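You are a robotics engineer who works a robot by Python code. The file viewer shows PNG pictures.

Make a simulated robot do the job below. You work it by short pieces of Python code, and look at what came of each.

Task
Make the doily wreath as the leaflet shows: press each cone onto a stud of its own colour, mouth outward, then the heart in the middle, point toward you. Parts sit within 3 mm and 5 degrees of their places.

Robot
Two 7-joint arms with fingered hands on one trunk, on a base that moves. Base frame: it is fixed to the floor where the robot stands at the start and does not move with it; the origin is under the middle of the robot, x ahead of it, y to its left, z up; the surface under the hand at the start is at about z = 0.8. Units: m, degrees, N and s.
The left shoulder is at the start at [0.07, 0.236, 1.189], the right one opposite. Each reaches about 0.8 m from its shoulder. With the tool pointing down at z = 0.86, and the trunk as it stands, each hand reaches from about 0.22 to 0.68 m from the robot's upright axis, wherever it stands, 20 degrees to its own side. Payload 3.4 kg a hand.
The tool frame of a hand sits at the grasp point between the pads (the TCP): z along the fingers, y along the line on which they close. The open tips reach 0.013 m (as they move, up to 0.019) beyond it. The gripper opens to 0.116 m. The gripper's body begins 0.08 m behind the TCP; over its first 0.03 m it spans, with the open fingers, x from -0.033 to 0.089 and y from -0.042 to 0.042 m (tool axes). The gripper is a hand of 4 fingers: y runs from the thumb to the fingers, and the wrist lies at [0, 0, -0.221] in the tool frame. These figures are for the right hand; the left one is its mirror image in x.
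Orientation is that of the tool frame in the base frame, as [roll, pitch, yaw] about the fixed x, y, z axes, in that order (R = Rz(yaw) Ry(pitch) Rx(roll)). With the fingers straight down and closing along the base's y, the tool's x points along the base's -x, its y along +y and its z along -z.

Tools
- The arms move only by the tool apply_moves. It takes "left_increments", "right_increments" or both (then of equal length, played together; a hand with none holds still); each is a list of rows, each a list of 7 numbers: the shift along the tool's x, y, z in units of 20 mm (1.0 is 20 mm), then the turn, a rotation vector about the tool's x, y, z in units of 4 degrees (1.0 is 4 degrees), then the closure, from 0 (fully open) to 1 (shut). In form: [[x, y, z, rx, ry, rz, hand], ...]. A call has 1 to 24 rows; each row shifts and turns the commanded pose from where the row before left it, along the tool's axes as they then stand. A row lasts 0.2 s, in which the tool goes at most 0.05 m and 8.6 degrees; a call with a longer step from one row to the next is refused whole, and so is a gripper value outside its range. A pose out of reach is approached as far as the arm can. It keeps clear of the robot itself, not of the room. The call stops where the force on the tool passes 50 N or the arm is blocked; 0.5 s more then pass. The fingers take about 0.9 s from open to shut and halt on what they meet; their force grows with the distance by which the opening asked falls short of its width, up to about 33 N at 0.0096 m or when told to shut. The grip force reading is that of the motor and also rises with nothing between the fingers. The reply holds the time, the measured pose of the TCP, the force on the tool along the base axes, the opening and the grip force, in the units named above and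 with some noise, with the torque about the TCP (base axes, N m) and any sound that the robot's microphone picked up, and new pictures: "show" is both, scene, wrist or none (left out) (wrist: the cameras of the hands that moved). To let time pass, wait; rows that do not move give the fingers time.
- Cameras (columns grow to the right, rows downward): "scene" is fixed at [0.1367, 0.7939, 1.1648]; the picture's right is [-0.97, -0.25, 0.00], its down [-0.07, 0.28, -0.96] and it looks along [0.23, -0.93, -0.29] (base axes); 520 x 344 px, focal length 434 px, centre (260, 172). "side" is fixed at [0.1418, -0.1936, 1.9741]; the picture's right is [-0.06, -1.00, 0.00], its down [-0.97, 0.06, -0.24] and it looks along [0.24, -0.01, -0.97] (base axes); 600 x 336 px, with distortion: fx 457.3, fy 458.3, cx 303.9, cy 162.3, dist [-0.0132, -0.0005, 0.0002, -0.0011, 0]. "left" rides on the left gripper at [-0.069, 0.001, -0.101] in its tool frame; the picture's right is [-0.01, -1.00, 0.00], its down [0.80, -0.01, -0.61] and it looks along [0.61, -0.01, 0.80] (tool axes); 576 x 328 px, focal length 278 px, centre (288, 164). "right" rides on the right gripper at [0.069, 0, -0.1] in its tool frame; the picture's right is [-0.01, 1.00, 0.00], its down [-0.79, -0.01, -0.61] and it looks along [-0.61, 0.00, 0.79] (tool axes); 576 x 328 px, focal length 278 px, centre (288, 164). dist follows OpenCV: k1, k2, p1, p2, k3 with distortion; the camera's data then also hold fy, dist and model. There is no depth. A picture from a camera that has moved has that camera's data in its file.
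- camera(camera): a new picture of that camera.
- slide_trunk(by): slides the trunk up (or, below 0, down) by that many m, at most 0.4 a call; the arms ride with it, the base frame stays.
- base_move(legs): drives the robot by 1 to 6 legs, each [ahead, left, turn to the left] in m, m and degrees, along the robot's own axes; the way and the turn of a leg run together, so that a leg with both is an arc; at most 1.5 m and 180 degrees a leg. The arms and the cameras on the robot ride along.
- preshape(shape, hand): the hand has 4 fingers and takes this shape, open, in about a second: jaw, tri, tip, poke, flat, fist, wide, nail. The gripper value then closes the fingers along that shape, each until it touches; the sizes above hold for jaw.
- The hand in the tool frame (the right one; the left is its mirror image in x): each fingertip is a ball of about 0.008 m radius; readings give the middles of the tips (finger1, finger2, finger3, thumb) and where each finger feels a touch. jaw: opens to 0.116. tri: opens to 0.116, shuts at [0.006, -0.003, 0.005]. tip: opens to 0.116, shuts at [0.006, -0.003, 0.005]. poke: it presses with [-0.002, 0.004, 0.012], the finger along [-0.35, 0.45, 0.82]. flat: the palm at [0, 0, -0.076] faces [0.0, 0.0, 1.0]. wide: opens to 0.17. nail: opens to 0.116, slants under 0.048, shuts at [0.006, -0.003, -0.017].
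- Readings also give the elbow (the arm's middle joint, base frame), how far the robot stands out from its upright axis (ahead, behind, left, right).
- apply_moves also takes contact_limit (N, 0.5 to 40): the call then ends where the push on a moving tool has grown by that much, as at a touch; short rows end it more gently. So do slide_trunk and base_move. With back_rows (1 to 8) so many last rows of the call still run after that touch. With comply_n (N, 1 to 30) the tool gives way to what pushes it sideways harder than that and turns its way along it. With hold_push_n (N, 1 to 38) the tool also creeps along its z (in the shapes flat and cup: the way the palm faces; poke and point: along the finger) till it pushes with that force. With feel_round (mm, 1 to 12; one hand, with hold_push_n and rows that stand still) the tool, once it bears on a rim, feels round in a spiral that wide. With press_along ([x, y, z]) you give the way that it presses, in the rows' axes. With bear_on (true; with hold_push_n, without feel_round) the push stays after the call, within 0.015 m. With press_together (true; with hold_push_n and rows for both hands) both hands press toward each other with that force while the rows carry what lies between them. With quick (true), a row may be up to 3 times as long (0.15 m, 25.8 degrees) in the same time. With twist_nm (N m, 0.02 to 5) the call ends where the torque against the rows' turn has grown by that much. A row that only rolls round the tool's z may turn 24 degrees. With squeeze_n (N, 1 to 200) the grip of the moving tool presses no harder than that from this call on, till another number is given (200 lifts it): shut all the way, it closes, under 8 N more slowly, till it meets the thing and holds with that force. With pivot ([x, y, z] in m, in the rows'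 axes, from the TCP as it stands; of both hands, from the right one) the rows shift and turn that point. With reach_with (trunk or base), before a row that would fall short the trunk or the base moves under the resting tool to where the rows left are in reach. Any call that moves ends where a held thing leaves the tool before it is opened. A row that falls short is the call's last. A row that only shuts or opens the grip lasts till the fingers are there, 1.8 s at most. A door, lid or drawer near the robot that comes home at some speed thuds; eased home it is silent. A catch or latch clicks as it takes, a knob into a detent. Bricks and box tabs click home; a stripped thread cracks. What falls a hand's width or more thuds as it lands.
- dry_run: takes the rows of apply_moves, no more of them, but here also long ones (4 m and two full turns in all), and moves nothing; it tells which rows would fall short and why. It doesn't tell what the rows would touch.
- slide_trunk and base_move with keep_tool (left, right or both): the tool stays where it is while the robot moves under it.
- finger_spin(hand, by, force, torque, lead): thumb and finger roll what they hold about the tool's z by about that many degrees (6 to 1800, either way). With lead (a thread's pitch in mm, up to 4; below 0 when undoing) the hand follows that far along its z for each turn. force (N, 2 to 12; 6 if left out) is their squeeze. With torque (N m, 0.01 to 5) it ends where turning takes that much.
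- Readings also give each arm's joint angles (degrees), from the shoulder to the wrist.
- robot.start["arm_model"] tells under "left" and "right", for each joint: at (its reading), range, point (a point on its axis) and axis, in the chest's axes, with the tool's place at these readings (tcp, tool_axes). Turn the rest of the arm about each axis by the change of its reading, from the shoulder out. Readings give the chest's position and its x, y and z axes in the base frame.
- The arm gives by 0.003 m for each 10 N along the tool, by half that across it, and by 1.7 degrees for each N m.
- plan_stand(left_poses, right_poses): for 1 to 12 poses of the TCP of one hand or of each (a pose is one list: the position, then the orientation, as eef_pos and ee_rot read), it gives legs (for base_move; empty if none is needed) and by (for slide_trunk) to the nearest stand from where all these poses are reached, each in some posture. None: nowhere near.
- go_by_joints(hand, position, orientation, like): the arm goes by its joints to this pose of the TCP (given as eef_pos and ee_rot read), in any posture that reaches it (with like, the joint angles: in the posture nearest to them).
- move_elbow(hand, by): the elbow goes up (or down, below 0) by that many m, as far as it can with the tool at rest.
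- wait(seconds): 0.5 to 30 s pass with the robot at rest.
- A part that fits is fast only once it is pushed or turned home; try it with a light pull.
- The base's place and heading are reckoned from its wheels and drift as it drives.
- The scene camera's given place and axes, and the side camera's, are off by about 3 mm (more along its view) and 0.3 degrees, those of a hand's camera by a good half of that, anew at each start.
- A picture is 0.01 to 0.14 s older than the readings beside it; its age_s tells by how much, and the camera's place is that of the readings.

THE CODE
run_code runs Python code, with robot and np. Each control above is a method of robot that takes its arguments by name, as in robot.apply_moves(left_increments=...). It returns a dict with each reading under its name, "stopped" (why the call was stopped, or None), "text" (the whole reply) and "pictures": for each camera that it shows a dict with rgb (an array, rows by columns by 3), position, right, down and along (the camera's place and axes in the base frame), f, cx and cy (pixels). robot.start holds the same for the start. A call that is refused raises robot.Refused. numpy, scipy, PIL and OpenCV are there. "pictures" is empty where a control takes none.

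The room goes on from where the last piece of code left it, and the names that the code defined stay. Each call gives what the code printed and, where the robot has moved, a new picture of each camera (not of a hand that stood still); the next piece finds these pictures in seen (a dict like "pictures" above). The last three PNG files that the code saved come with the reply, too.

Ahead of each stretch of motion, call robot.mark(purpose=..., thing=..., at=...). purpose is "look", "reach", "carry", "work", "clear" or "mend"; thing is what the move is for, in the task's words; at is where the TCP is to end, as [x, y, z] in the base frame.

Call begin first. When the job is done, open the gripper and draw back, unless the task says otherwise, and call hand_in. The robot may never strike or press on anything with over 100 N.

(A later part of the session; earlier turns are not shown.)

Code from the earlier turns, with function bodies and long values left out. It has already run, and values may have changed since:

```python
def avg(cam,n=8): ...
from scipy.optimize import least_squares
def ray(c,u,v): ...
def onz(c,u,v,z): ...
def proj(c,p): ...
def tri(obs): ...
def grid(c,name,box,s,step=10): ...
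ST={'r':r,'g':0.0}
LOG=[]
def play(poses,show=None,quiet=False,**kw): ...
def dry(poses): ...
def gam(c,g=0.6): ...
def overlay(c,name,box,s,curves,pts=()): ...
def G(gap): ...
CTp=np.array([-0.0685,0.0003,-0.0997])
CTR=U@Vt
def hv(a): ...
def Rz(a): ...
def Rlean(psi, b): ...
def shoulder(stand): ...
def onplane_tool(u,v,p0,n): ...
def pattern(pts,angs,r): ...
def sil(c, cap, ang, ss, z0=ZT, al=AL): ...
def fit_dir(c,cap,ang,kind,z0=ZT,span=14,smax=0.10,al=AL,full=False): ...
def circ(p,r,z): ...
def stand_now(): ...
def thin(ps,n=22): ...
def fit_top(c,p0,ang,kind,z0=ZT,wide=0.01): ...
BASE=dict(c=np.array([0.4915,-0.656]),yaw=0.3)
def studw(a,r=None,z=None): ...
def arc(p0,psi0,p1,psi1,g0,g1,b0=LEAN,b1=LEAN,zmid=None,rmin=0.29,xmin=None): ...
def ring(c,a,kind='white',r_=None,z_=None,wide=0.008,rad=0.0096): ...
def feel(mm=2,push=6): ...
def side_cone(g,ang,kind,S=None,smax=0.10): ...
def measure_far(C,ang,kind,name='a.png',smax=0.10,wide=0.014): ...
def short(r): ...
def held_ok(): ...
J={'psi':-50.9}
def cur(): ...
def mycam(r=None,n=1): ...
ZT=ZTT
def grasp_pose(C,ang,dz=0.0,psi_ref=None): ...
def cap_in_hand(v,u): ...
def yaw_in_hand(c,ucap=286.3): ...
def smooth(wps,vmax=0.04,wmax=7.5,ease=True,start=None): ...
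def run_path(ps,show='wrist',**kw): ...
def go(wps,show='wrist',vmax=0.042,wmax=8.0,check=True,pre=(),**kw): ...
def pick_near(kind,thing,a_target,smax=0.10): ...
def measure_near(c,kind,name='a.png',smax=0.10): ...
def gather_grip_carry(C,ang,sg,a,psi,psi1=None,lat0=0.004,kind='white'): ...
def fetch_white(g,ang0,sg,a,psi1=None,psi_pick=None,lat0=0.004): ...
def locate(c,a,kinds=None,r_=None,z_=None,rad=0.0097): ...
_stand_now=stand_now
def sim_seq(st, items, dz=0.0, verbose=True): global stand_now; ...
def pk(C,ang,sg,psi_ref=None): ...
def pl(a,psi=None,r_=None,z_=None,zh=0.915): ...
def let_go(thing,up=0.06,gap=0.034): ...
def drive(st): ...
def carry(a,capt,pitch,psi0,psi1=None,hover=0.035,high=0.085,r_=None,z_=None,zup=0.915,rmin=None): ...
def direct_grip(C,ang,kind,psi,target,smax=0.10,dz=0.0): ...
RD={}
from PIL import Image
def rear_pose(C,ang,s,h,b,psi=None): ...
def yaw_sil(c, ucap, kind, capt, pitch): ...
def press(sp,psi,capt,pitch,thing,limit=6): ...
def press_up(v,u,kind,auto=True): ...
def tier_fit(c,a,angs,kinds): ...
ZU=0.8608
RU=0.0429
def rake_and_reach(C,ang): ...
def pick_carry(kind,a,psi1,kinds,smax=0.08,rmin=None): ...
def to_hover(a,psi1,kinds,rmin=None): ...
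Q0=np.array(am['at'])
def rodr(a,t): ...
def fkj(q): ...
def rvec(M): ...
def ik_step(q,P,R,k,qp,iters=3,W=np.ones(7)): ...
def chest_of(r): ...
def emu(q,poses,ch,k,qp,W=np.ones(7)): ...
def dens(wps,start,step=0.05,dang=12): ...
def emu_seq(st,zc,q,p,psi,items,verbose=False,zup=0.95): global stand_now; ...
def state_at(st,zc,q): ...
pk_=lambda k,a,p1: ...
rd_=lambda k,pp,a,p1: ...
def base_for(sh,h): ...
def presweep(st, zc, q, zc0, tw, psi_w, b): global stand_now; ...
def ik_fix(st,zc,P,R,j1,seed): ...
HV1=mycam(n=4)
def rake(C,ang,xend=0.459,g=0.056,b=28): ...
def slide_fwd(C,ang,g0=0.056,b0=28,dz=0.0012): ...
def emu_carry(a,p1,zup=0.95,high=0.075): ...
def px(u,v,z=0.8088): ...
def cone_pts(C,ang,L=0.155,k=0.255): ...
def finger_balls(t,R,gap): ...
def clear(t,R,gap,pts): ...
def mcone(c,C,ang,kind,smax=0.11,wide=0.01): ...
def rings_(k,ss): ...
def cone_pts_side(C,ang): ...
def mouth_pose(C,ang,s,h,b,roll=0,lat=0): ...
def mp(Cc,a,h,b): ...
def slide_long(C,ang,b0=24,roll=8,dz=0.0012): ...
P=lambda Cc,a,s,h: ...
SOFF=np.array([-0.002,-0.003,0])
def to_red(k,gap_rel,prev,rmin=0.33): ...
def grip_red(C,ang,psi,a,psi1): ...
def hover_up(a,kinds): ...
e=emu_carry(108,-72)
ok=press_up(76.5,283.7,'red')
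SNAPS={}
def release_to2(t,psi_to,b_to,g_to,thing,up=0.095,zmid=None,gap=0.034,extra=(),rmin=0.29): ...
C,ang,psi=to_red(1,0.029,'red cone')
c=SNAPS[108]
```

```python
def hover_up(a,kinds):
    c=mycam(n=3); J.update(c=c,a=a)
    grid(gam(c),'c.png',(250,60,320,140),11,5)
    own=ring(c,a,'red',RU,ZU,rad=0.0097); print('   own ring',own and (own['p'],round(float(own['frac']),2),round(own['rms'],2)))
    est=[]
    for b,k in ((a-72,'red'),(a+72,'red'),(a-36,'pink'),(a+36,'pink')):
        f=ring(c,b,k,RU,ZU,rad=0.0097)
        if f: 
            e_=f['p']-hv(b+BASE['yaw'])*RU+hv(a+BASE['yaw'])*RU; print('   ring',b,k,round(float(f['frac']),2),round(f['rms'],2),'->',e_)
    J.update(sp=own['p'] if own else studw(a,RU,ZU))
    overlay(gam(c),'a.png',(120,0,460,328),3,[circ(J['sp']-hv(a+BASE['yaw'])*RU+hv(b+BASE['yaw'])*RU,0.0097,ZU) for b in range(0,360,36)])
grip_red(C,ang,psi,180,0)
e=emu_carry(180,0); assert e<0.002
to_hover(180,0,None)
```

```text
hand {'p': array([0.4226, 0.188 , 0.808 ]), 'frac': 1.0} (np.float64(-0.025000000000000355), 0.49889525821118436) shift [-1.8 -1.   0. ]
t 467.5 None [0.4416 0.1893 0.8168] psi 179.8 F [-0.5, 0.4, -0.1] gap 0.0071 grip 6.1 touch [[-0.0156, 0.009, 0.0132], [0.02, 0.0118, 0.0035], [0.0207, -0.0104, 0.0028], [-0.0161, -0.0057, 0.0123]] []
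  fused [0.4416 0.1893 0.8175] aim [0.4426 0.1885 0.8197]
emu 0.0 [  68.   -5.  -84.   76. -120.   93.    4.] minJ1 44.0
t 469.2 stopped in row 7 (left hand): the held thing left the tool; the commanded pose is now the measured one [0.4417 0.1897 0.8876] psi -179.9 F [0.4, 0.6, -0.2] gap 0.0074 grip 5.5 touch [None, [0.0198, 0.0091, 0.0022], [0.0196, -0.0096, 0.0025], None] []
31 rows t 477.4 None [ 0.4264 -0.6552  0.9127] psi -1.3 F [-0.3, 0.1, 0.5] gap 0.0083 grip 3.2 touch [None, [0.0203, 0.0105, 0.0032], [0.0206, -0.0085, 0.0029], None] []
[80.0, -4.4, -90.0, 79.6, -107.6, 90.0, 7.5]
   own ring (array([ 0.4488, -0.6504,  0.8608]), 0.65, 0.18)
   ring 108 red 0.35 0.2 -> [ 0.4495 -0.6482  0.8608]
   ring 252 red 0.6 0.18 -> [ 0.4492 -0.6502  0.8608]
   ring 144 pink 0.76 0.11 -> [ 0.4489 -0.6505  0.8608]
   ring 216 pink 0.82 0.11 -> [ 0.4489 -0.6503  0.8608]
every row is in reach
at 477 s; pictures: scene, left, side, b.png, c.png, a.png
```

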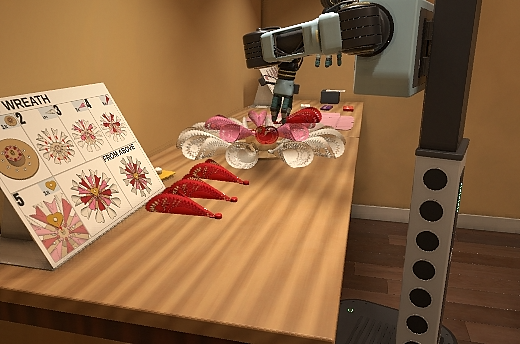

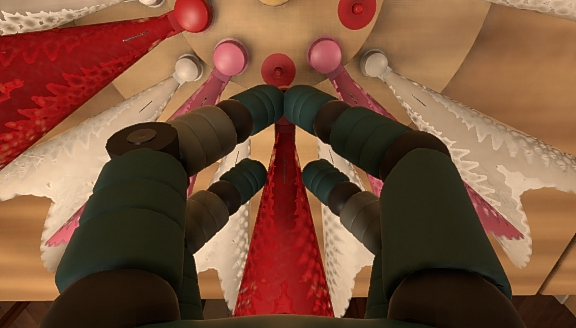

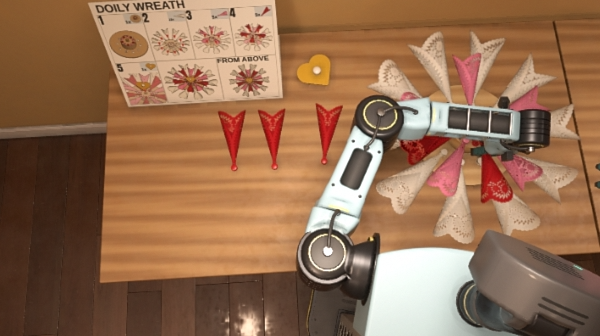

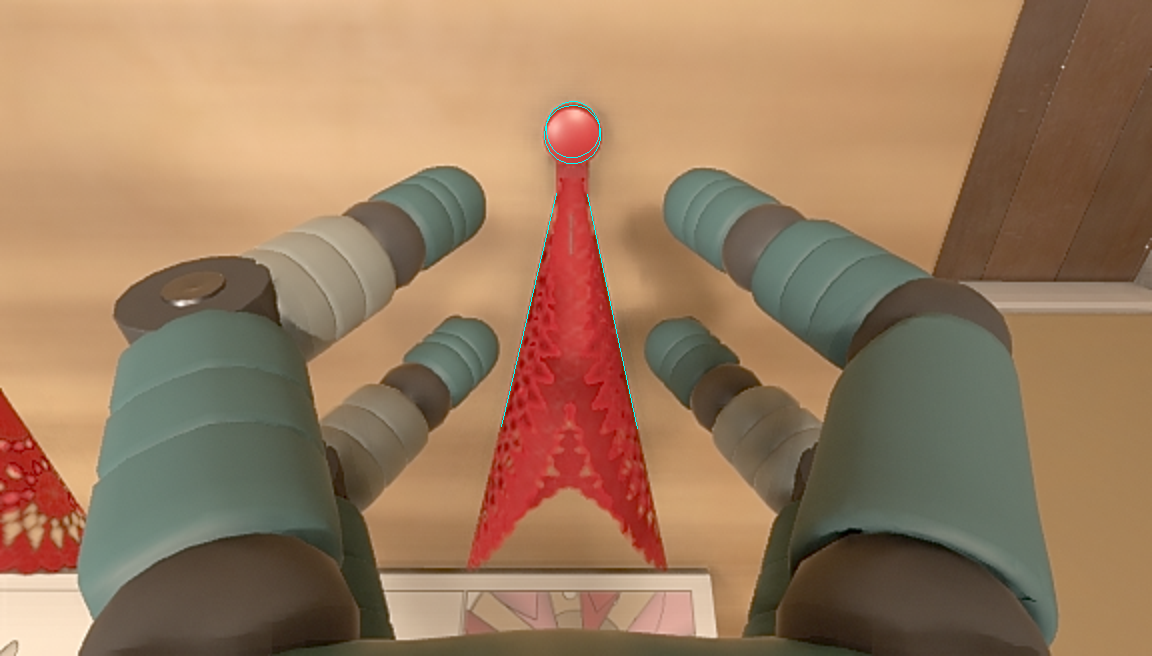

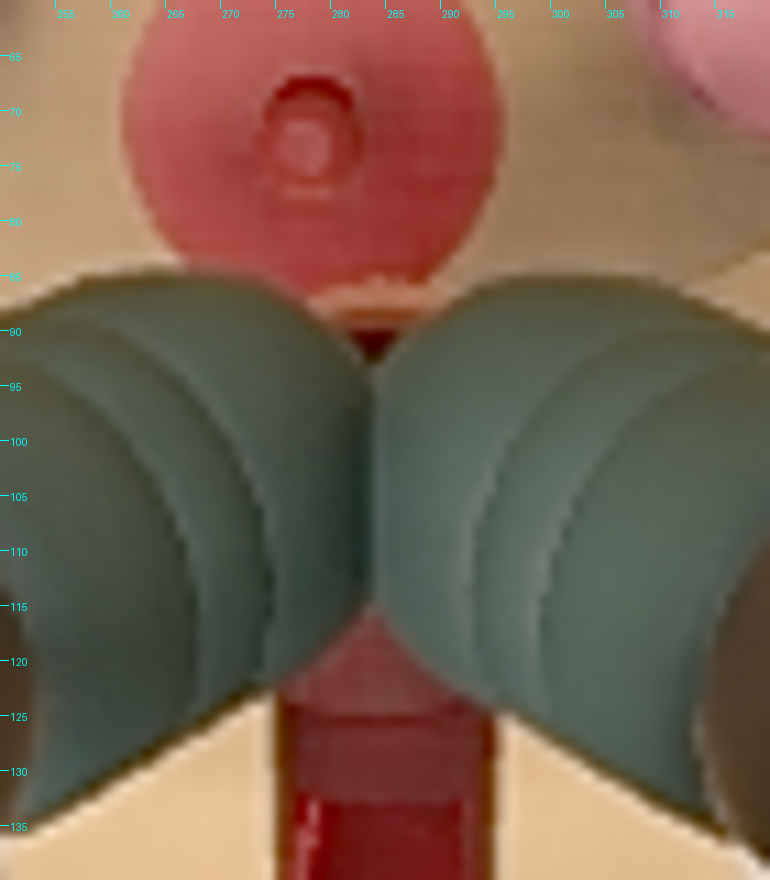

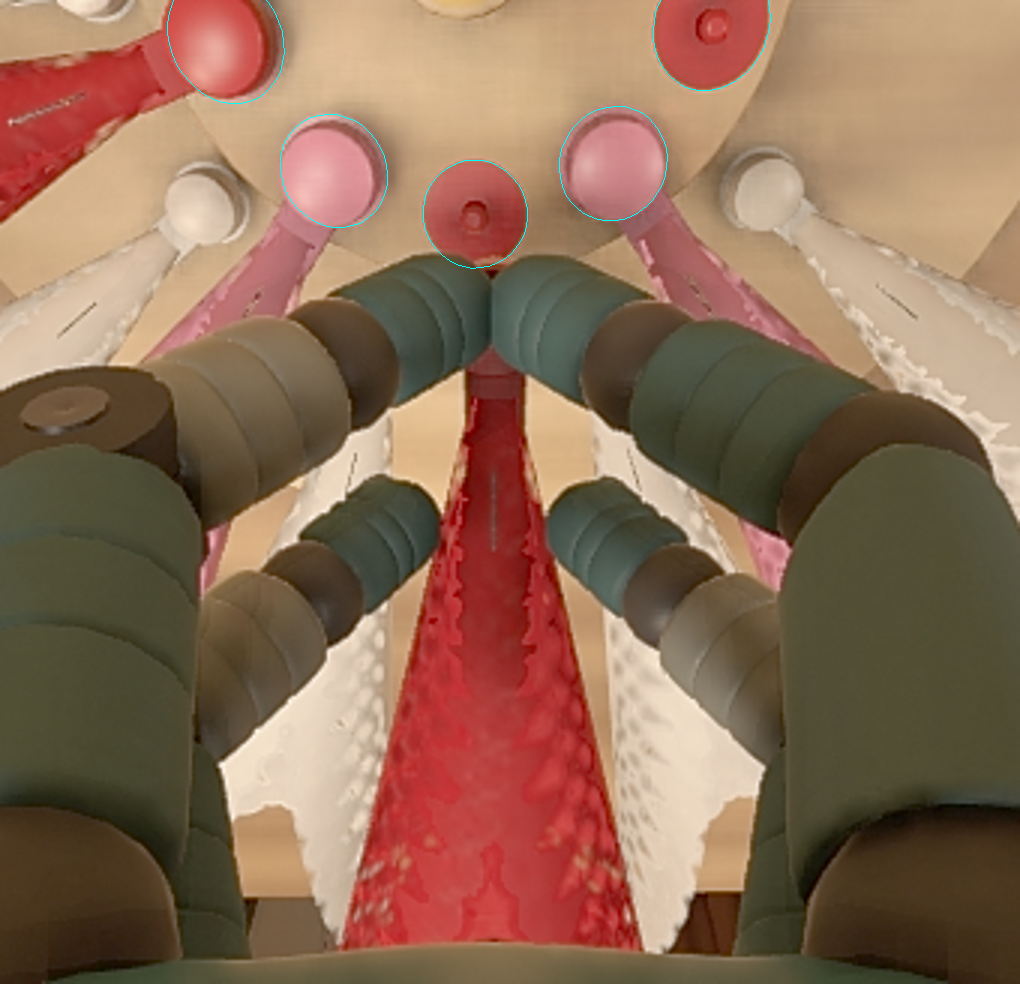

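```python
def strip(c,name,box=(255,50,320,328),s=5):
    q=dict(c); a=np.asarray(c['rgb'],float); q['rgb']=255*np.clip(a/np.array([230,150,150.]),0,1)**0.6
    grid(q,name,box,s,10)
strip(SNAPS[108],'a.png',s=4.5); strip(mycam(n=6),'b.png',s=4.5)
im=Image.new('RGB',(600,1260)); im.paste(Image.open('a.png'),(0,0)); im.paste(Image.open('b.png'),(300,0)); im.save('c.png')
import os; os.remove('a.png'); os.remove('b.png')
print(ST['r']['left_fingertips'])
```

```text
[[-0.0192, 0.0083, 0.0031], [0.0193, 0.0171, 0.0045], [0.019, -0.0146, 0.0048], [-0.0189, -0.006, 0.0032]]
at 477 s; pictures: c.png
```

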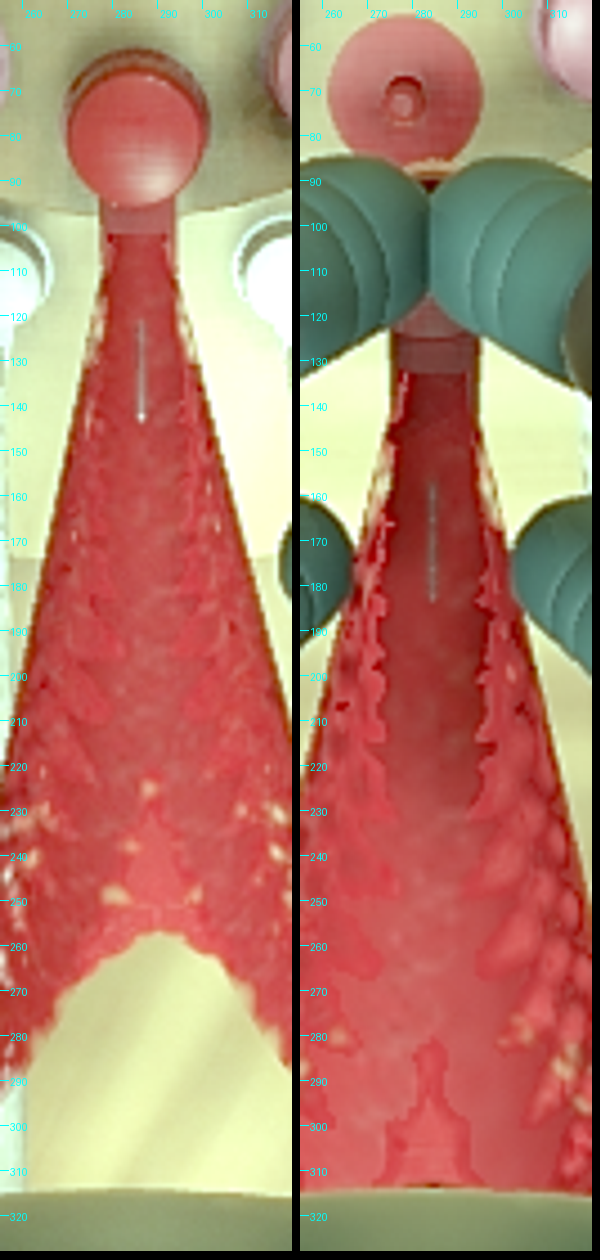

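```python
c1=SNAPS[108]; sp1=np.array([0.47745,-0.6136,ZU]); u1=hv(108.7)
from scipy.optimize import brentq
def vof(c,P): return proj(c,np.array([P]))[0][1]
FE=[]
hfun={'start':lambda s:0.006,'st':lambda s:0.5*s,'notch':lambda s:0.0005}
s0=brentq(lambda s:vof(c1,sp1+u1*s+[0,0,0.008])-80.7,-0.01,0.01); print('cap centre offset',s0)
for k,v in (('start',102),('st',121),('st',143.3),('notch',257.3)):
    s=brentq(lambda s:vof(c1,sp1+u1*s+[0,0,hfun[k](s-s0)])-v,0,0.2)-s0; FE.append((s,hfun[k](s)))
FE=[(-0.0084,0.0),(-0.008,0.008),(0.008,0.008)]+FE; print(np.array(FE))
print([round(vof(c1,sp1+u1*(s+s0)+[0,0,h]),1) for s,h in FE])
def solve_hand(vs,w=(1,0.5,1,1,1,1,0.7),hz=None):
    def f(x):
        R=Rlean(0,x[2]); cc=dict(position=R@CTp,right=R@CTR[:,0],down=R@CTR[:,1],along=R@CTR[:,2],f=278.2,cx=288.,cy=164.)
        cap=R@np.array([x[0],0,x[1]]); r=[(vof(cc,cap+np.array([-s,0,h]))-v)*ww for (s,h),v,ww in zip(FE,vs,w) if v is not None]
        if hz is not None:
            tip=R@np.array([0.019,0,0.005]); r.append((tip[2]-cap[2]-hz)/0.001)
        return np.array(r)
    s=least_squares(f,[-0.015,0.0215,8],x_scale=[1e-3,1e-3,1]); return s.x,np.round(s.fun,1)
print('now',solve_hand([85.3,89.5,125,132.8,156.5,183.3,313.3]))
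print('now, pinch 10 mm high',solve_hand([85.3,89.5,125,132.8,156.5,183.3,313.3],hz=0.0098))
print('first red',solve_hand([76.5,83,None,125,149.5,175,294.5]),solve_hand([76.5,83,None,125,149.5,175,294.5],hz=0.011))
print('pink 5',solve_hand([78.8,84,120,127,151,176.5,299]),solve_hand([78.8,84,120,127,151,176.5,299],hz=0.011))
print('usual way',cap_in_hand(85.3,285))
```

```text
cap centre offset 0.00030565372697278896
[[-0.0084  0.    ]
 [-0.008   0.008 ]
 [ 0.008   0.008 ]
 [ 0.0125  0.006 ]
 [ 0.022   0.011 ]
 [ 0.0335  0.0167]
 [ 0.1452  0.0005]]
[np.float64(61.9), np.float64(65.3), np.float64(95.3), np.float64(102.0), np.float64(121.0), np.float64(143.3), np.float64(257.3)]
now (array([-0.0117,  0.0212, 12.0853]), array([-0.1, -0.1,  0.2,  0.2, -0.4,  0.1,  0. ]))
now, pinch 10 mm high (array([-0.0116,  0.0215, 12.1601]), array([ 0.1, -0. ,  0.2,  0.2, -0.5,  0. , -0. , -0.1]))
first red (array([-0.0154,  0.0222,  7.4838]), array([ 0.3, -0.5,  0.3, -1. ,  0.6, -0.1])) (array([-0.0161,  0.021 ,  7.1749]), array([-0.2, -0.7,  0.3, -0.7,  1.1,  0. ,  0.5]))
pink 5 (array([-0.0141,  0.0227,  8.8279]), array([ 0.3,  0. , -0.4,  0.2, -0.8,  0.7, -0.1])) (array([-0.0147,  0.0217,  8.5462]), array([-0.1, -0.2, -0.4,  0.2, -0.6,  1.1,  0. ,  0.5]))
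usual way (array([-0.0122,  0.0011,  0.0199]), 7.7)
at 477 s; pictures: none, as the robot has not moved
```

```python
def press_fit(x,u,v,kind='red',auto=True):
    pit=x[2]; n=Rlean(0,pit).T@np.array([0,0,1.]); b=onplane_tool(u,v,np.array([x[0],0,x[1]]),n)
    capt=np.array([x[0],b[1],x[1]]); yw,sc=yaw_sil(J['c'],u,kind,capt,pit)
    J['psi']=J['psi0']-yw+BASE['yaw']; J['capt']=capt; print('capt',capt,pit,'yaw',yw,sc); assert abs(yw)<6
    ok=press(J['sp']+[0,0,0.0005],J['psi'],capt,pit,kind+' cone')
    if not ok and auto:
        r=feel(); ok='snap' in r['text']
    return ok
J['sp']=np.array([0.4489,-0.6504,ZU])
ok=press_fit(np.array([-0.0116,0.0214,12.1]),285.0,85.3); print(ok)
```

```text
capt [-0.0116  0.0011  0.0214] 12.1 yaw 0.04999999999955662 0.3999988415424488
t 480.7 None [ 0.4351 -0.6536  0.8794] psi 0.8 F [-0.1, -1.6, 6.1] gap 0.008 grip 6.3 touch [None, [0.0194, 0.0102, 0.0028], [0.0203, -0.0092, 0.0031], [-0.0151, -0.0047, 0.0096]] ['heard: snap']
   cap-stud mm [ 1.9804 -1.9312  0.0816]
True
at 481 s; pictures: scene, left, side
```

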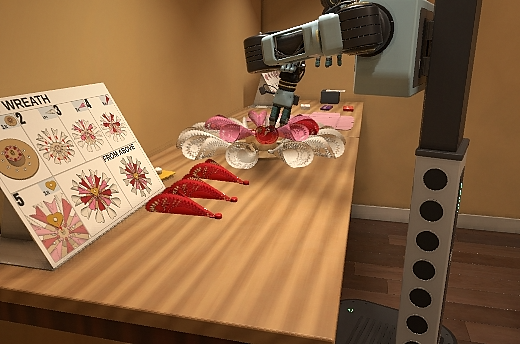

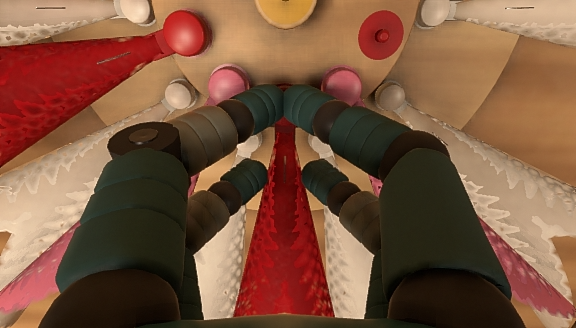

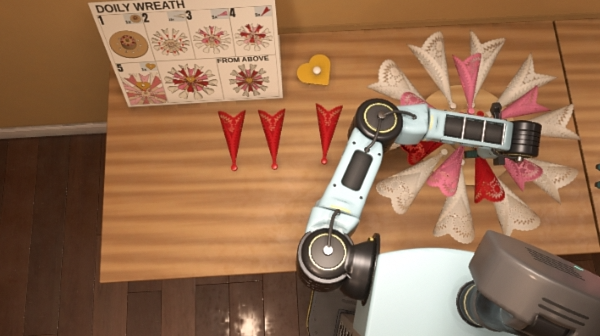

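```python
S=avg('side',8); SCN=avg('scene',8)
grid(S,'a.png',(285,45,345,95),14,5)
grid(SCN,'b.png',(145,158,190,188),20,5)
```

```text
at 481 s; pictures: a.png, b.png
```

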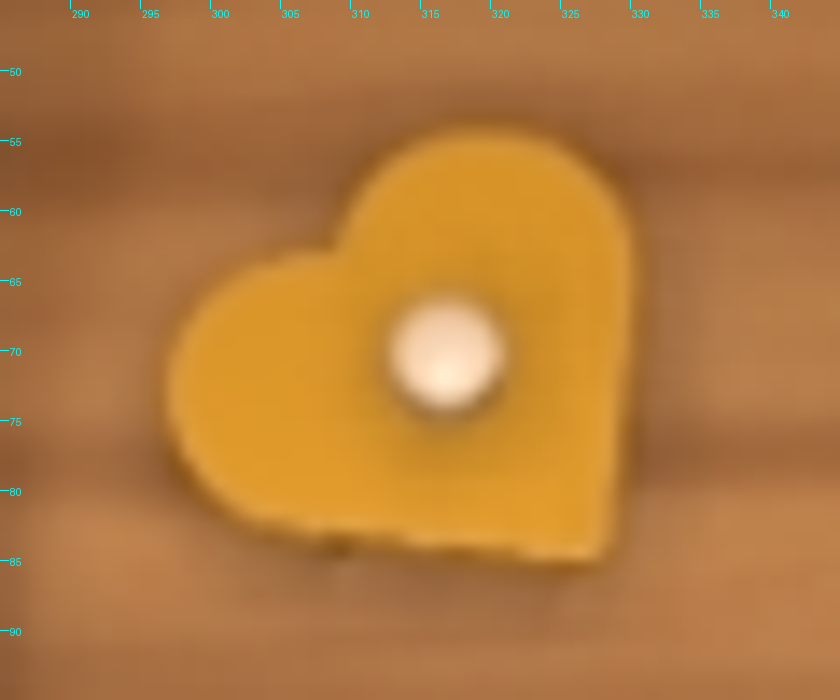

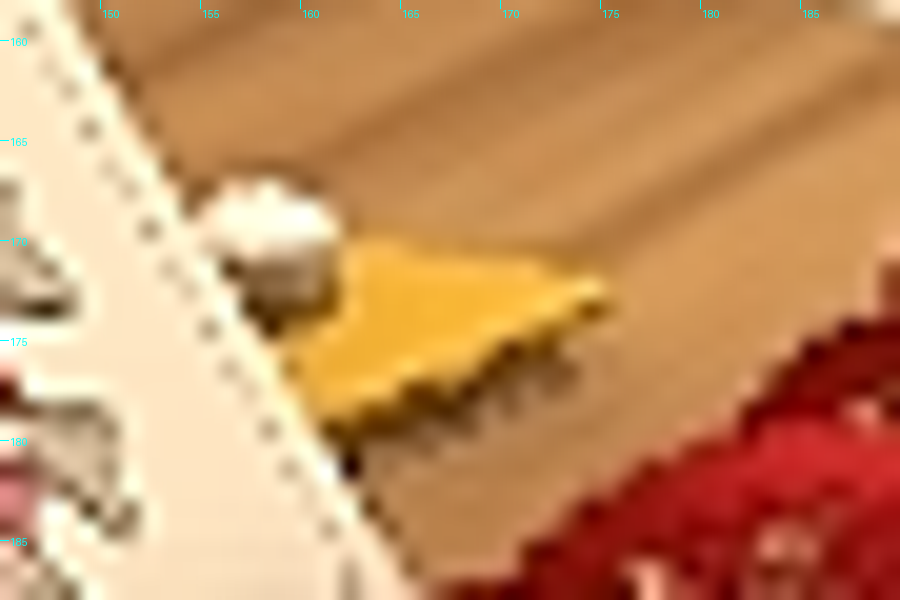

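```python
# calibrate the fixed cameras' offsets near there with the last red cone's cap
C5,a5=side_cone(RD[5][0],RD[5][1],'red',S,smax=0.11); RD[5]=(C5-SOFF,a5)
print('cap R5 side+scene',tri([(S,*proj(S,np.array([RD[5][0]]))[0]),(SCN,246,181.3)]))
print('point',tri([(S,328.6,85),(SCN,175.5,172.6)]),'pearl',tri([(S,316.8,70.2),(SCN,158.5,170.8)]))
for z in (0.808,0.810,0.812,0.814):
    a=onz(HV1,368.3,72.5,z); b=onz(HV1,462.5,71,z); sa=onz(S,328.6,85,z); sb=onz(S,309,63,z)
    print(z,'hand',a,b,np.linalg.norm(a-b).round(4),np.degrees(np.arctan2(*(a-b)[[1,0]])).round(1),'side',sa,sb,np.linalg.norm(sa-sb).round(4),np.degrees(np.arctan2(*(sa-sb)[[1,0]])).round(1))
for z in (0.816,0.819,0.822,0.825): print(z,onz(HV1,428.8,73.8,z),onz(S,316.8,70.2,z))
o=HV1['position']; P=onz(HV1,428.8,73.8,0.82); print(o,np.linalg.norm(P-o))
r1=ray(HV1,420,62.6)[1]; r2=ray(HV1,437.8,84)[1]; print('pearl width across',np.arccos(r1@r2)*np.linalg.norm(P-o))
r1=ray(HV1,418,84)[1]; r2=ray(HV1,440,63.5)[1]; print('pearl width along',np.arccos(r1@r2)*np.linalg.norm(P-o))
```

```text
side {'p': array([ 0.4332, -0.2648,  0.808 ]), 'frac': 1.0} (np.float64(-8.625), 0.5)
cap R5 side+scene (array([ 0.4383, -0.264 ,  0.8065]), [array([-0.5, -1.7]), array([1.7, 0.4])])
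point (array([ 0.6534, -0.2906,  0.8063]), [array([-0.7, -1.8]), array([1.8, 0.6])]) pearl (array([ 0.6921, -0.2609,  0.8179]), [array([-0.5, -1.2]), array([1.2, 0.4])])
0.808 hand [ 0.6475 -0.292   0.808 ] [ 0.716  -0.2423  0.808 ] 0.0847 -144.1 side [ 0.6474 -0.2919  0.808 ] [ 0.7163 -0.2423  0.808 ] 0.0849 -144.2
0.81 hand [ 0.6468 -0.292   0.81  ] [ 0.7148 -0.2427  0.81  ] 0.0841 -144.1 side [ 0.6465 -0.2917  0.81  ] [ 0.7153 -0.2422  0.81  ] 0.0847 -144.2
0.812 hand [ 0.6461 -0.292   0.812 ] [ 0.7136 -0.2431  0.812 ] 0.0834 -144.1 side [ 0.6457 -0.2915  0.812 ] [ 0.7143 -0.2421  0.812 ] 0.0846 -144.2
0.814 hand [ 0.6454 -0.292   0.814 ] [ 0.7124 -0.2434  0.814 ] 0.0827 -144.1 side [ 0.6448 -0.2914  0.814 ] [ 0.7133 -0.242   0.814 ] 0.0844 -144.2
0.816 [ 0.6889 -0.2623  0.816 ] [ 0.6895 -0.262   0.816 ]
0.819 [ 0.6873 -0.2627  0.819 ] [ 0.6881 -0.2618  0.819 ]
0.822 [ 0.6858 -0.2631  0.822 ] [ 0.6867 -0.2616  0.822 ]
0.825 [ 0.6842 -0.2634  0.825 ] [ 0.6853 -0.2615  0.825 ]
[ 0.558  -0.2923  1.0666] 0.2798194259929974
pearl width across 0.02392110978715052
pearl width along 0.022335000729561703
at 481 s; pictures: none, as the robot has not moved
```

```python
HP=np.array([0.6878,-0.2626,0.8185]); HDIR=-144.1
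def heart_pose(P,psi,b=0.0):
    R=Rlean(psi,b); return np.asarray(P)-R@np.array([-0.019,0.0005,0.004]),R
def emu_heart(st,zc,q,p,psi):
    global stand_now
    stand_now=lambda: st; ch=(np.array([st[0],st[1],zc]),Rz(st[2]))
    try:
        t,R=heart_pose(HP,36); w=arc(p,psi,t+[0,0,0.07],36,0,0,b0=8,b1=0,zmid=0.94)+[(t,R)]
        t2,R2=heart_pose([*BASE['c'],0.90],0.7); w2=[(t+[0,0,0.12],R)]+arc(t+[0,0,0.13],36,t2+[0,0,0.055],0.7,0,0,b0=0,b1=0)+[(t2,R2)]
    finally: stand_now=_stand_now
    o=emu(q,dens(w,(p,Rlean(psi,8))),ch,0,Q0); o2=emu(o[-1][0],dens(w2,(t,R)),ch,0,Q0)
    print('heart err %.4f %.4f'%(max(x[1] for x in o),max(x[1] for x in o2)),o[-1][0].round(),o2[-1][0].round())
r=ST['r']; st=tuple(r['robot x, y, heading']); zc=r['chest position'][2]; q=np.array(r['left_joint angles']); p,R=cur()
o=emu(q,dens([(p+[0,0,0.07],R)],(p,R)),(np.array([st[0],st[1],zc]),Rz(st[2])),0,Q0); ql=o[-1][0]; print(ql.round())
for D in ((0.039,-0.56,-15),(0.03,-0.58,-18),(0.04,-0.56,-10)):
  for dz in (0,0.025):
    p2,psi2=state_at(D,zc+dz,ql); print(D,dz,shoulder(D),p2)
    res,q3,p3,psi3=emu_seq(D,zc+dz,ql,p2,psi2,[rd_(3,180,252,72),rd_(4,180,324,144),rd_(5,180,36,-144)],True)
    emu_heart(D,zc+dz,q3,p3,psi3)
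```

```text
[  84.   -4.  -88.   81. -108.   93.   10.]
(0.039, -0.56, -15) 0 [ 0.1652 -0.3478  0.    ] [ 0.4325 -0.7696  0.9499]
red 252 err 0.0000 0.0000 marg 15 11 [ 64  99 -97  82 -82  68  86] [  76    1  -89   71 -107   93   68]
red 324 err 0.0000 0.0000 marg 12 12 [ 59  99 -91 102 -89  67 108] [  75    0  -83   51 -103   93  119]
red 36 err 0.0000 0.0000 marg 14 6 [ 54  86 -82 114 -99  74 126] [  73   25  -83   79  -98   85 -166]
heart err 0.0000 0.0000 [  65.   52.  -76.   58. -100.   77.  -34.] [  73.   19.  -82.   93. -105.   93.   -2.]
(0.039, -0.56, -15) 0.025 [ 0.1652 -0.3478  0.    ] [ 0.4325 -0.7696  0.9749]
red 252 err 0.0000 0.0000 marg 16 14 [ 62  96 -99  79 -80  63  85] [  73    0  -91   69 -108   91   67]
red 324 err 0.0000 0.0000 marg 15 15 [ 57  96 -92  99 -89  63 108] [  73   -1  -84   48 -104   90  118]
red 36 err 0.0000 0.0000 marg 16 5 [  53   84  -84  112 -100   70  126] [  72   24  -86   77  -98   82 -167]
heart err 0.0000 0.0000 [ 64.  50. -79.  54. -98.  73. -36.] [  72.   19.  -85.   92. -106.   89.   -2.]
(0.03, -0.58, -18) 0 [ 0.1671 -0.3747  0.    ] [ 0.412  -0.8099  0.9499]
red 252 err 0.0000 0.0000 marg 16 11 [  66  100 -101   76  -78   67   80] [  75   10  -88   80 -107   94   70]
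red 324 err 0.0000 0.0000 marg 12 12 [ 60 103 -94  98 -86  66 102] [  74   10  -81   61 -103   94  122]
red 36 err 0.0000 0.0000 marg 13 6 [ 53  92 -83 113 -96  70 121] [  70   33  -79   84  -99   86 -166]
heart err 0.0000 0.0000 [ 62.  57. -72.  56. -99.  77. -38.] [  71.   27.  -79.   99. -107.   94.   -2.]
(0.03, -0.58, -18) 0.025 [ 0.1671 -0.3747  0.    ] [ 0.412  -0.8099  0.9749]
red 252 err 0.0000 0.0000 marg 16 14 [  63   97 -103   73  -75   62   79] [  73    9  -90   78 -109   91   69]
red 324 err 0.0000 0.0000 marg 15 15 [ 58 100 -95  96 -86  61 102] [  72    9  -82   58 -104   91  121]
red 36 err 0.0000 0.0000 marg 16 5 [ 52  90 -85 110 -98  67 121] [  69   32  -82   82  -99   83 -167]
heart err 0.0000 0.0000 [ 61.  55. -75.  52. -98.  73. -39.] [  70.   27.  -82.   98. -108.   91.   -3.]
(0.04, -0.56, -10) 0 [ 0.1472 -0.3376  0.    ] [ 0.4503 -0.7345  0.9499]
red 252 err 0.0000 0.0000 marg 15 12 [ 63  91 -91  80 -85  71  88] [  76   -8  -91   63 -106   92   64]
red 324 err 0.0000 0.0000 marg 13 11 [ 60  91 -87 100 -91  71 109] [  77  -12  -85   37 -101   91  112]
red 36 err 0.0000 0.0000 marg 15 3 [  58   78  -83  111 -100   78  125] [  76   16  -86   71  -95   84 -169]
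heart err 0.0000 0.0000 [ 69.  42. -80.  49. -99.  77. -37.] [  77.   12.  -86.   87. -103.   90.   -5.]
(0.04, -0.56, -10) 0.025 [ 0.1472 -0.3376  0.    ] [ 0.4503 -0.7345  0.9749]
red 252 err 0.0000 0.0000 marg 16 14 [ 60  88 -93  77 -83  67  87] [  74   -8  -92   61 -108   90   63]
red 324 err 0.0000 0.0000 marg 16 9 [ 58  88 -89  97 -92  68 109] [  74  -14  -86   32 -102   89  110]
red 36 err 0.0000 0.0000 marg 17 2 [  56   76  -85  108 -102   74  125] [  74   15  -89   69  -95   81 -170]
heart err 0.0000 0.0000 [ 68.  39. -83.  44. -97.  73. -39.] [  76.   12.  -89.   85. -104.   87.   -5.]
at 481 s; pictures: none, as the robot has not moved
```

```python
print('seam',onz(S,555,22,ZT),onz(S,597,240,ZT))
print(ST['r']['stands out'] if 'stands out' in ST['r'] else '')
print([k for k in robot.start.keys()])
Image.fromarray(np.clip(gam(SCN,0.5)['rgb'],0,255).astype('uint8')).crop((260,130,520,344)).resize((1040,856),Image.LANCZOS).save('a.png')
for r_ in LOG:
    if 'crawl' in r_['text'] or 'bump' in r_['text']: print(r_['time'],[l for l in r_['text'].split('\n') if 'crawl' in l or 'bump' in l])
prev=None
for a,b in zip(LOG[:-1],LOG[1:]):
    pa,pb=np.array(a['robot x, y, heading']),np.array(b['robot x, y, heading'])
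    if np.abs(pa-pb).max()>0.02 and np.abs(pa-pb)[:2].max()>0.02: print(a['time'],b['time'],pa,pb)
print(robot.start['text'][:1500])
```

```text
seam [ 0.8077 -0.96    0.8008] [ 0.1866 -0.9471  0.8008]
[0.502, 0.263, 0.29, 0.577]
['stopped', 'text', 'time', 'left_eef_pos', 'left_ee_rot', 'left_contact_force', 'left_ft_torque', 'left_finger_gap', 'left_grip_force', 'left_shape', 'left_fingertips', 'left_joint angles', 'left_elbow', 'right_eef_pos', 'right_ee_rot', 'right_contact_force', 'right_ft_torque', 'right_finger_gap', 'right_grip_force', 'right_shape', 'right_fingertips', 'right_joint angles', 'right_elbow', 'trunk travel left (down, up)', 'robot x, y, heading', 'stands out', 'chest position', 'chest axes', 'pictures', 'arm_model']
18.5 23.9 [0.0016 0.002  0.2   ] [  0.0334  -0.5006 -15.    ]
150.5 153.9 [  0.0334  -0.5006 -15.    ] [ -0.05    -0.6656 -31.    ]
333.6 335.6 [ -0.05    -0.6655 -31.    ] [  0.04   -0.447 -14.6  ]
time: 0.0
left_eef_pos: [0.4653, 0.0115, 1.0603]
left_ee_rot: [179.9, -0.1, -180.0]
left_contact_force: [0.7, -0.8, 0.9]
left_ft_torque: [0.02, 0.02, 0.0]
left_finger_gap: 0.1158
left_grip_force: 0.1
left_shape: jaw
left_fingertips: [[-0.0198, 0.0657, 0.0047], [0.0193, 0.0662, 0.004], [0.0186, -0.0663, 0.0043], [-0.0195, -0.0655, 0.0054]]
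left_joint angles: [92.6, 15.7, -76.5, 86.5, -88.4, 104.3, -18.7]
left_elbow: [0.342, 0.2831, 1.207]
right_eef_pos: [0.3483, -0.346, 1.0875]
right_ee_rot: [-180.0, -0.1, -180.0]
right_contact_force: [-0.1, 0.3, -0.6]
right_ft_torque: [-0.01, -0.04, 0.0]
right_finger_gap: 0.116
right_grip_force: 0.1
right_shape: jaw
right_fingertips: [[0.0188, 0.0658, 0.005], [-0.019, 0.0661, 0.0051], [-0.0191, -0.0654, 0.0052], [0.0191, -0.0662, 0.006]]
right_joint angles: [48.7, 82.1, -22.0, 124.4, -78.6, 115.0, 131.7]
right_elbow: [0.1227, -0.5028, 1.1754]
trunk travel left (down, up): [-0.696, 0.244]
robot x, y, heading: [0.0016, 0.002, 0.2]
stands out: [0.56, 0.263, 0.348, 0.576]
chest position: [0.0038, -0.0016, 1.1894]
chest axes: [[1.0, 0.0, -0.0025], [0.0, 1.0, 0.0013], [0.0025, -0.0013, 1.0]]
at 481 s; pictures: a.png
```

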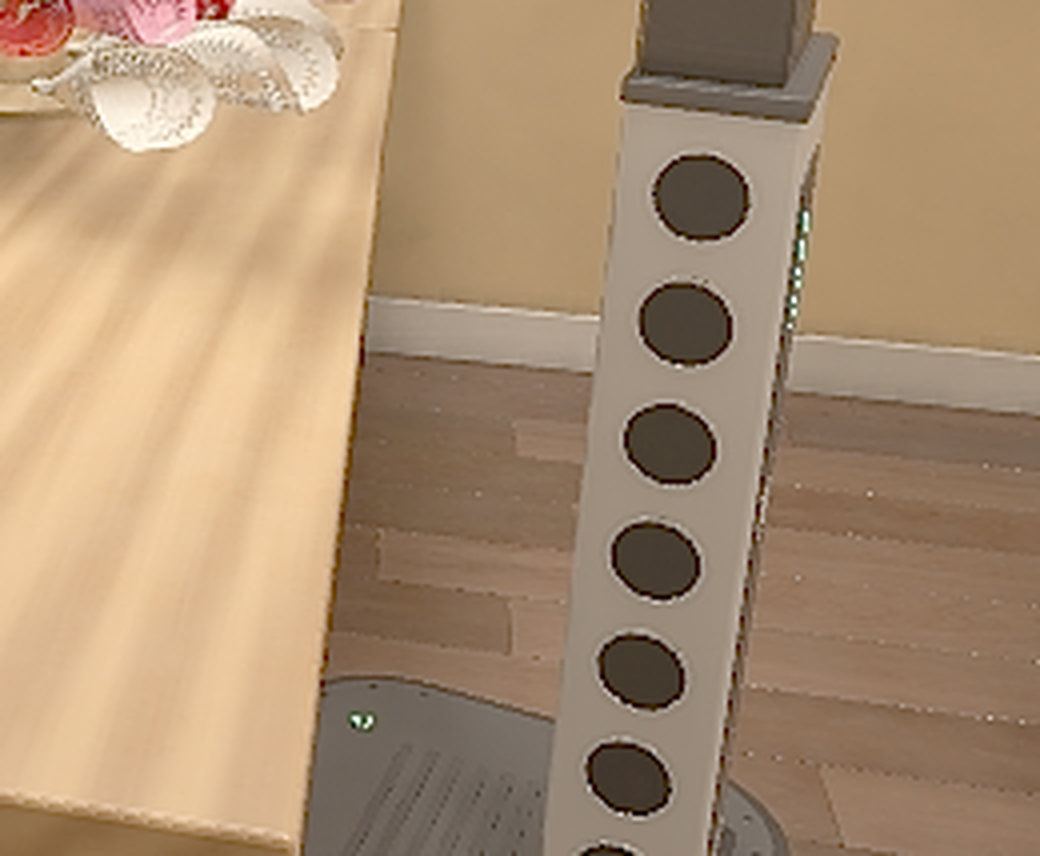

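```python
def release_to2(t,psi_to,b_to,g_to,thing,up=0.095,zmid=None,gap=0.034,extra=(),rmin=0.29):
    p,R=cur(); robot.mark(purpose='clear',thing=thing[0],at=list(map(float,p+[0,0,0.03])))
    b0=np.degrees(np.arcsin(-R[2,0])); top=p+[0,0,up]
    wps=[(p+[0,0,up*0.8],R,G(gap))]+arc(top,J['psi'],t,psi_to,G(gap),g_to,b0=b0,b1=b_to,zmid=zmid,rmin=rmin)+list(extra)
    tx=dry(thin(smooth(wps,start=(p+[0,0,0.03],R,G(gap))),23))
    if 'every row' not in tx: print('DRY',tx); raise RuntimeError('out of reach')
    fz=ST['r']['left_contact_force'][2]; e=np.array([0,0,min(0.0004*fz,0.003)]) if fz>3.5 else None
    pre=[] if e is None else [(p+e,R,1.0)]; e=np.zeros(3) if e is None else e
    r=play(pre+[(p+e,R,G(gap))]+[(p+[0,0,h],R,G(gap)) for h in (0.010,0.03)],quiet=True); short(r)
    SNAPS[J['a']]=mycam(n=1)
    robot.mark(purpose='reach',thing=thing[1],at=list(map(float,t)))
    r=go(wps,check=False); J['psi']=psi_to; return r
def show_snap(a,name='c.png'):
    c=SNAPS[a]; f=ring(c,a,'red',RU,ZU,rad=0.0097); sp=J['sp']
    d=fit_dir(c,sp,a+BASE['yaw'],'red',z0=ZU,span=8,smax=0.12); print('seated cone direction',d)
    overlay(gam(c),name,(140,0,440,328),3,[circ(sp,0.008,ZU+0.008),circ(sp,0.0097,ZU)]+sil(c,sp,a+BASE['yaw'],np.array([0.02,0.08,0.14]),ZU))
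C,ang,psi=to_red(3,0.029,'red cone')
Cm,am_,fr,sc=measure_far(C,ang,'red',smax=0.09); show_snap(180)
```

```text
t 482.7 None [ 0.4348 -0.6523  0.9083] psi 0.8 F [0.1, 0.4, 0.3] gap 0.0288 grip 0.1 touch [None, None, None, None] []
25 rows t 489.7 None [ 0.4476 -0.0302  0.8633] psi 179.7 F [0.0, -0.8, -0.6] gap 0.0343 grip 0.1 touch [None, None, None, None] []
[65.1, 102.8, -88.5, 107.8, -88.7, 75.0, 108.6]
hand {'p': array([ 0.4282, -0.0304,  0.808 ]), 'frac': 1.0} (np.float64(-0.125), 0.4986096803965293) shift [0.8 0.6 0. ]
seated cone direction (np.float64(182.075), 0.4402902941233785)
at 490 s; pictures: scene, left, side, a.png, c.png
```

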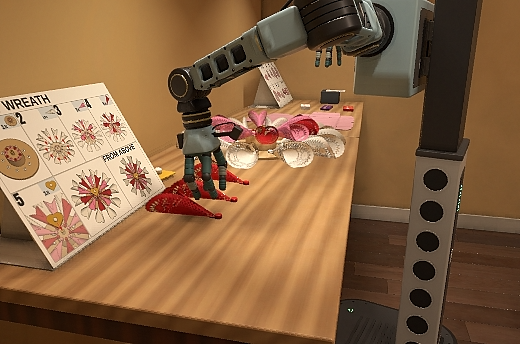

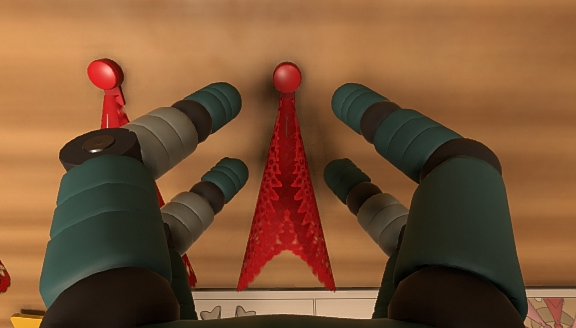

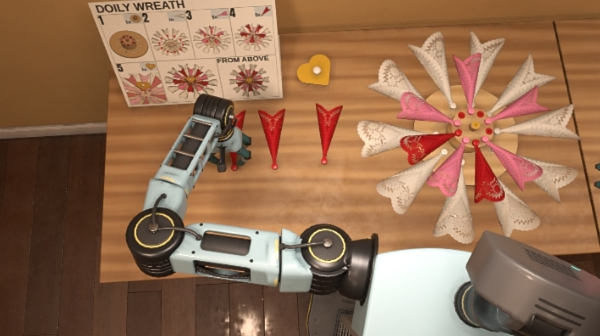

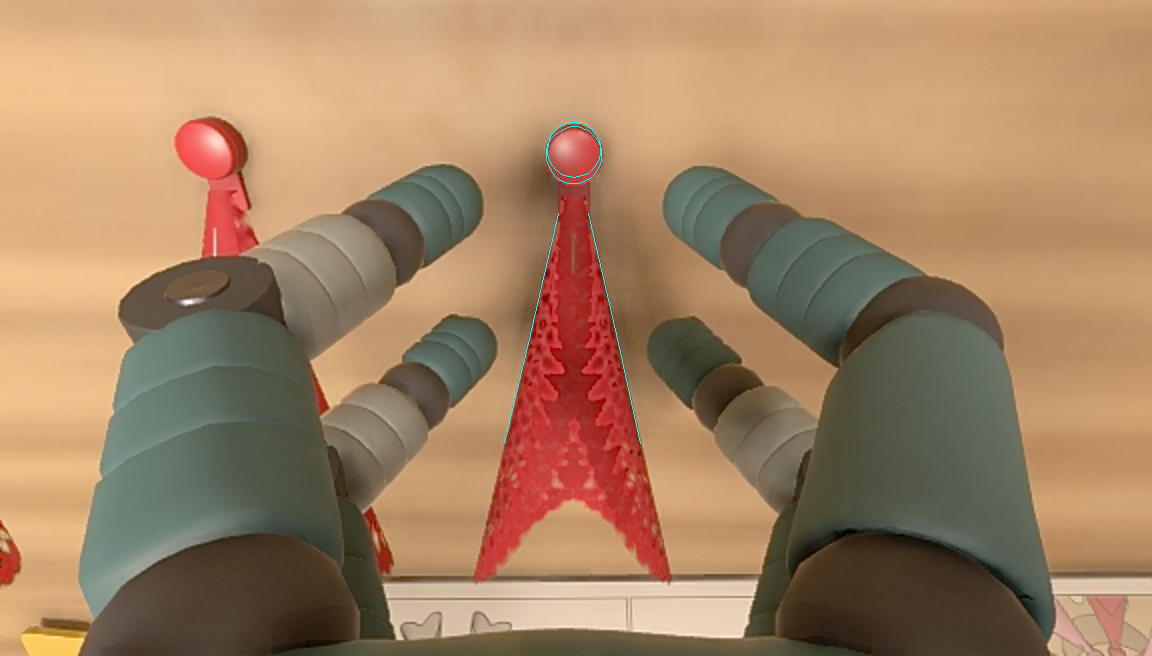

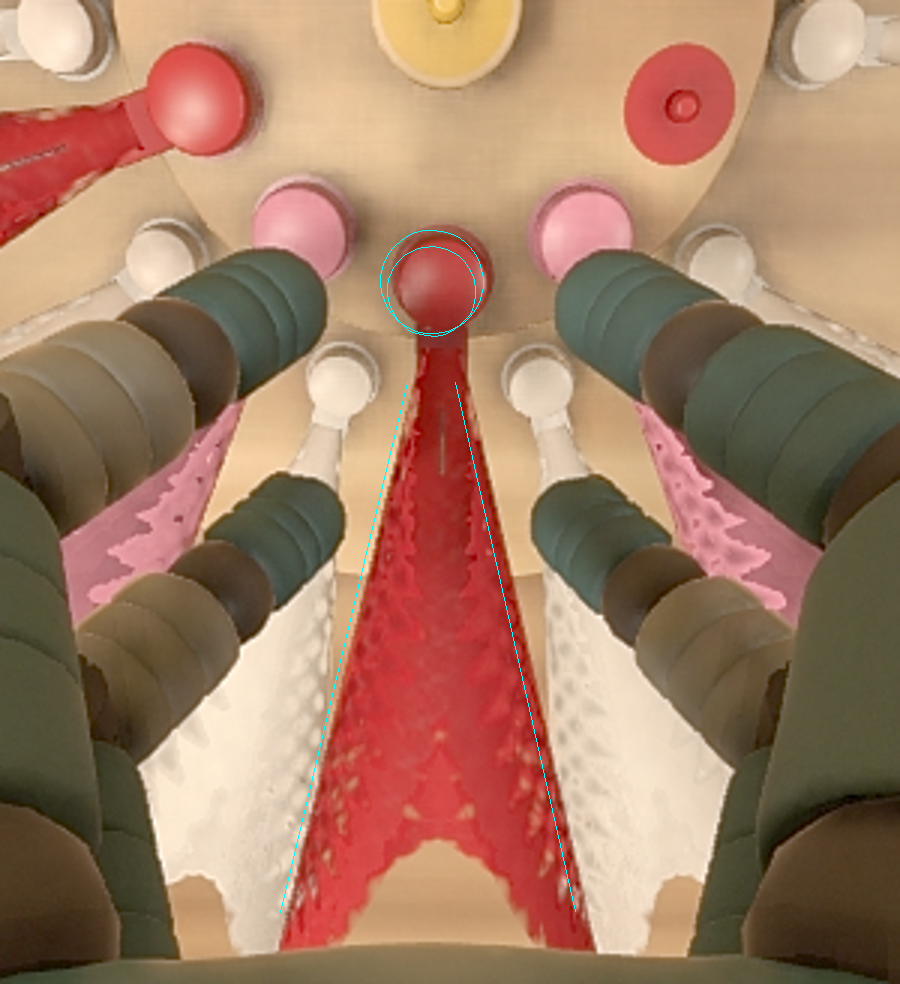

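```python
grip_red(C,ang,psi,252,72)
p,R=cur()
r=run_path([(p+[0,0,h],R,1.0) for h in (0.003,0.009,0.02,0.045,0.08,0.11,0.125)],show=None); short(r); assert held_ok()
r=drive((0.04,-0.535,-17.0)); assert held_ok()
e=emu_carry(252,72); assert e<0.002
to_hover(252,72,None)
strip(J['c'],'b.png',s=4.5)
```

```text
hand {'p': array([ 0.4282, -0.0304,  0.808 ]), 'frac': 1.0} (np.float64(-0.125), 0.4986006723217821) shift [0.8 0.6 0. ]
t 493.6 stopped in row 6 (left hand): the held thing left the tool; the commanded pose is now the measured one [ 0.4488 -0.031   0.8191] psi -179.8 F [-0.2, 1.1, 0.7] gap 0.0031 grip 4.3 touch [None, [0.0202, 0.0099, 0.0042], [0.0202, -0.011, 0.0041], None] []
  fused [ 0.4488 -0.031   0.8204] aim [ 0.4482 -0.0299  0.8197]
t 495.2 stopped in row 6 (left hand): the held thing left the tool; the commanded pose is now the measured one [ 0.4485 -0.0313  0.8648] psi -180.0 F [-0.2, -0.1, -1.0] gap 0.0 grip 0.1 touch [None, None, None, None] []
Traceback (most recent call last):
  File "code135", line 4, in <module>
    r=run_path([(p+[0,0,h],R,1.0) for h in (0.003,0.009,0.02,0.045,0.08,0.11,0.125)],show=None); short(r); assert held_ok()
  File "code54", line 31, in run_path
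    raise RuntimeError('stopped')
RuntimeError: stopped
at 495 s; pictures: scene, left, side, b.png
```

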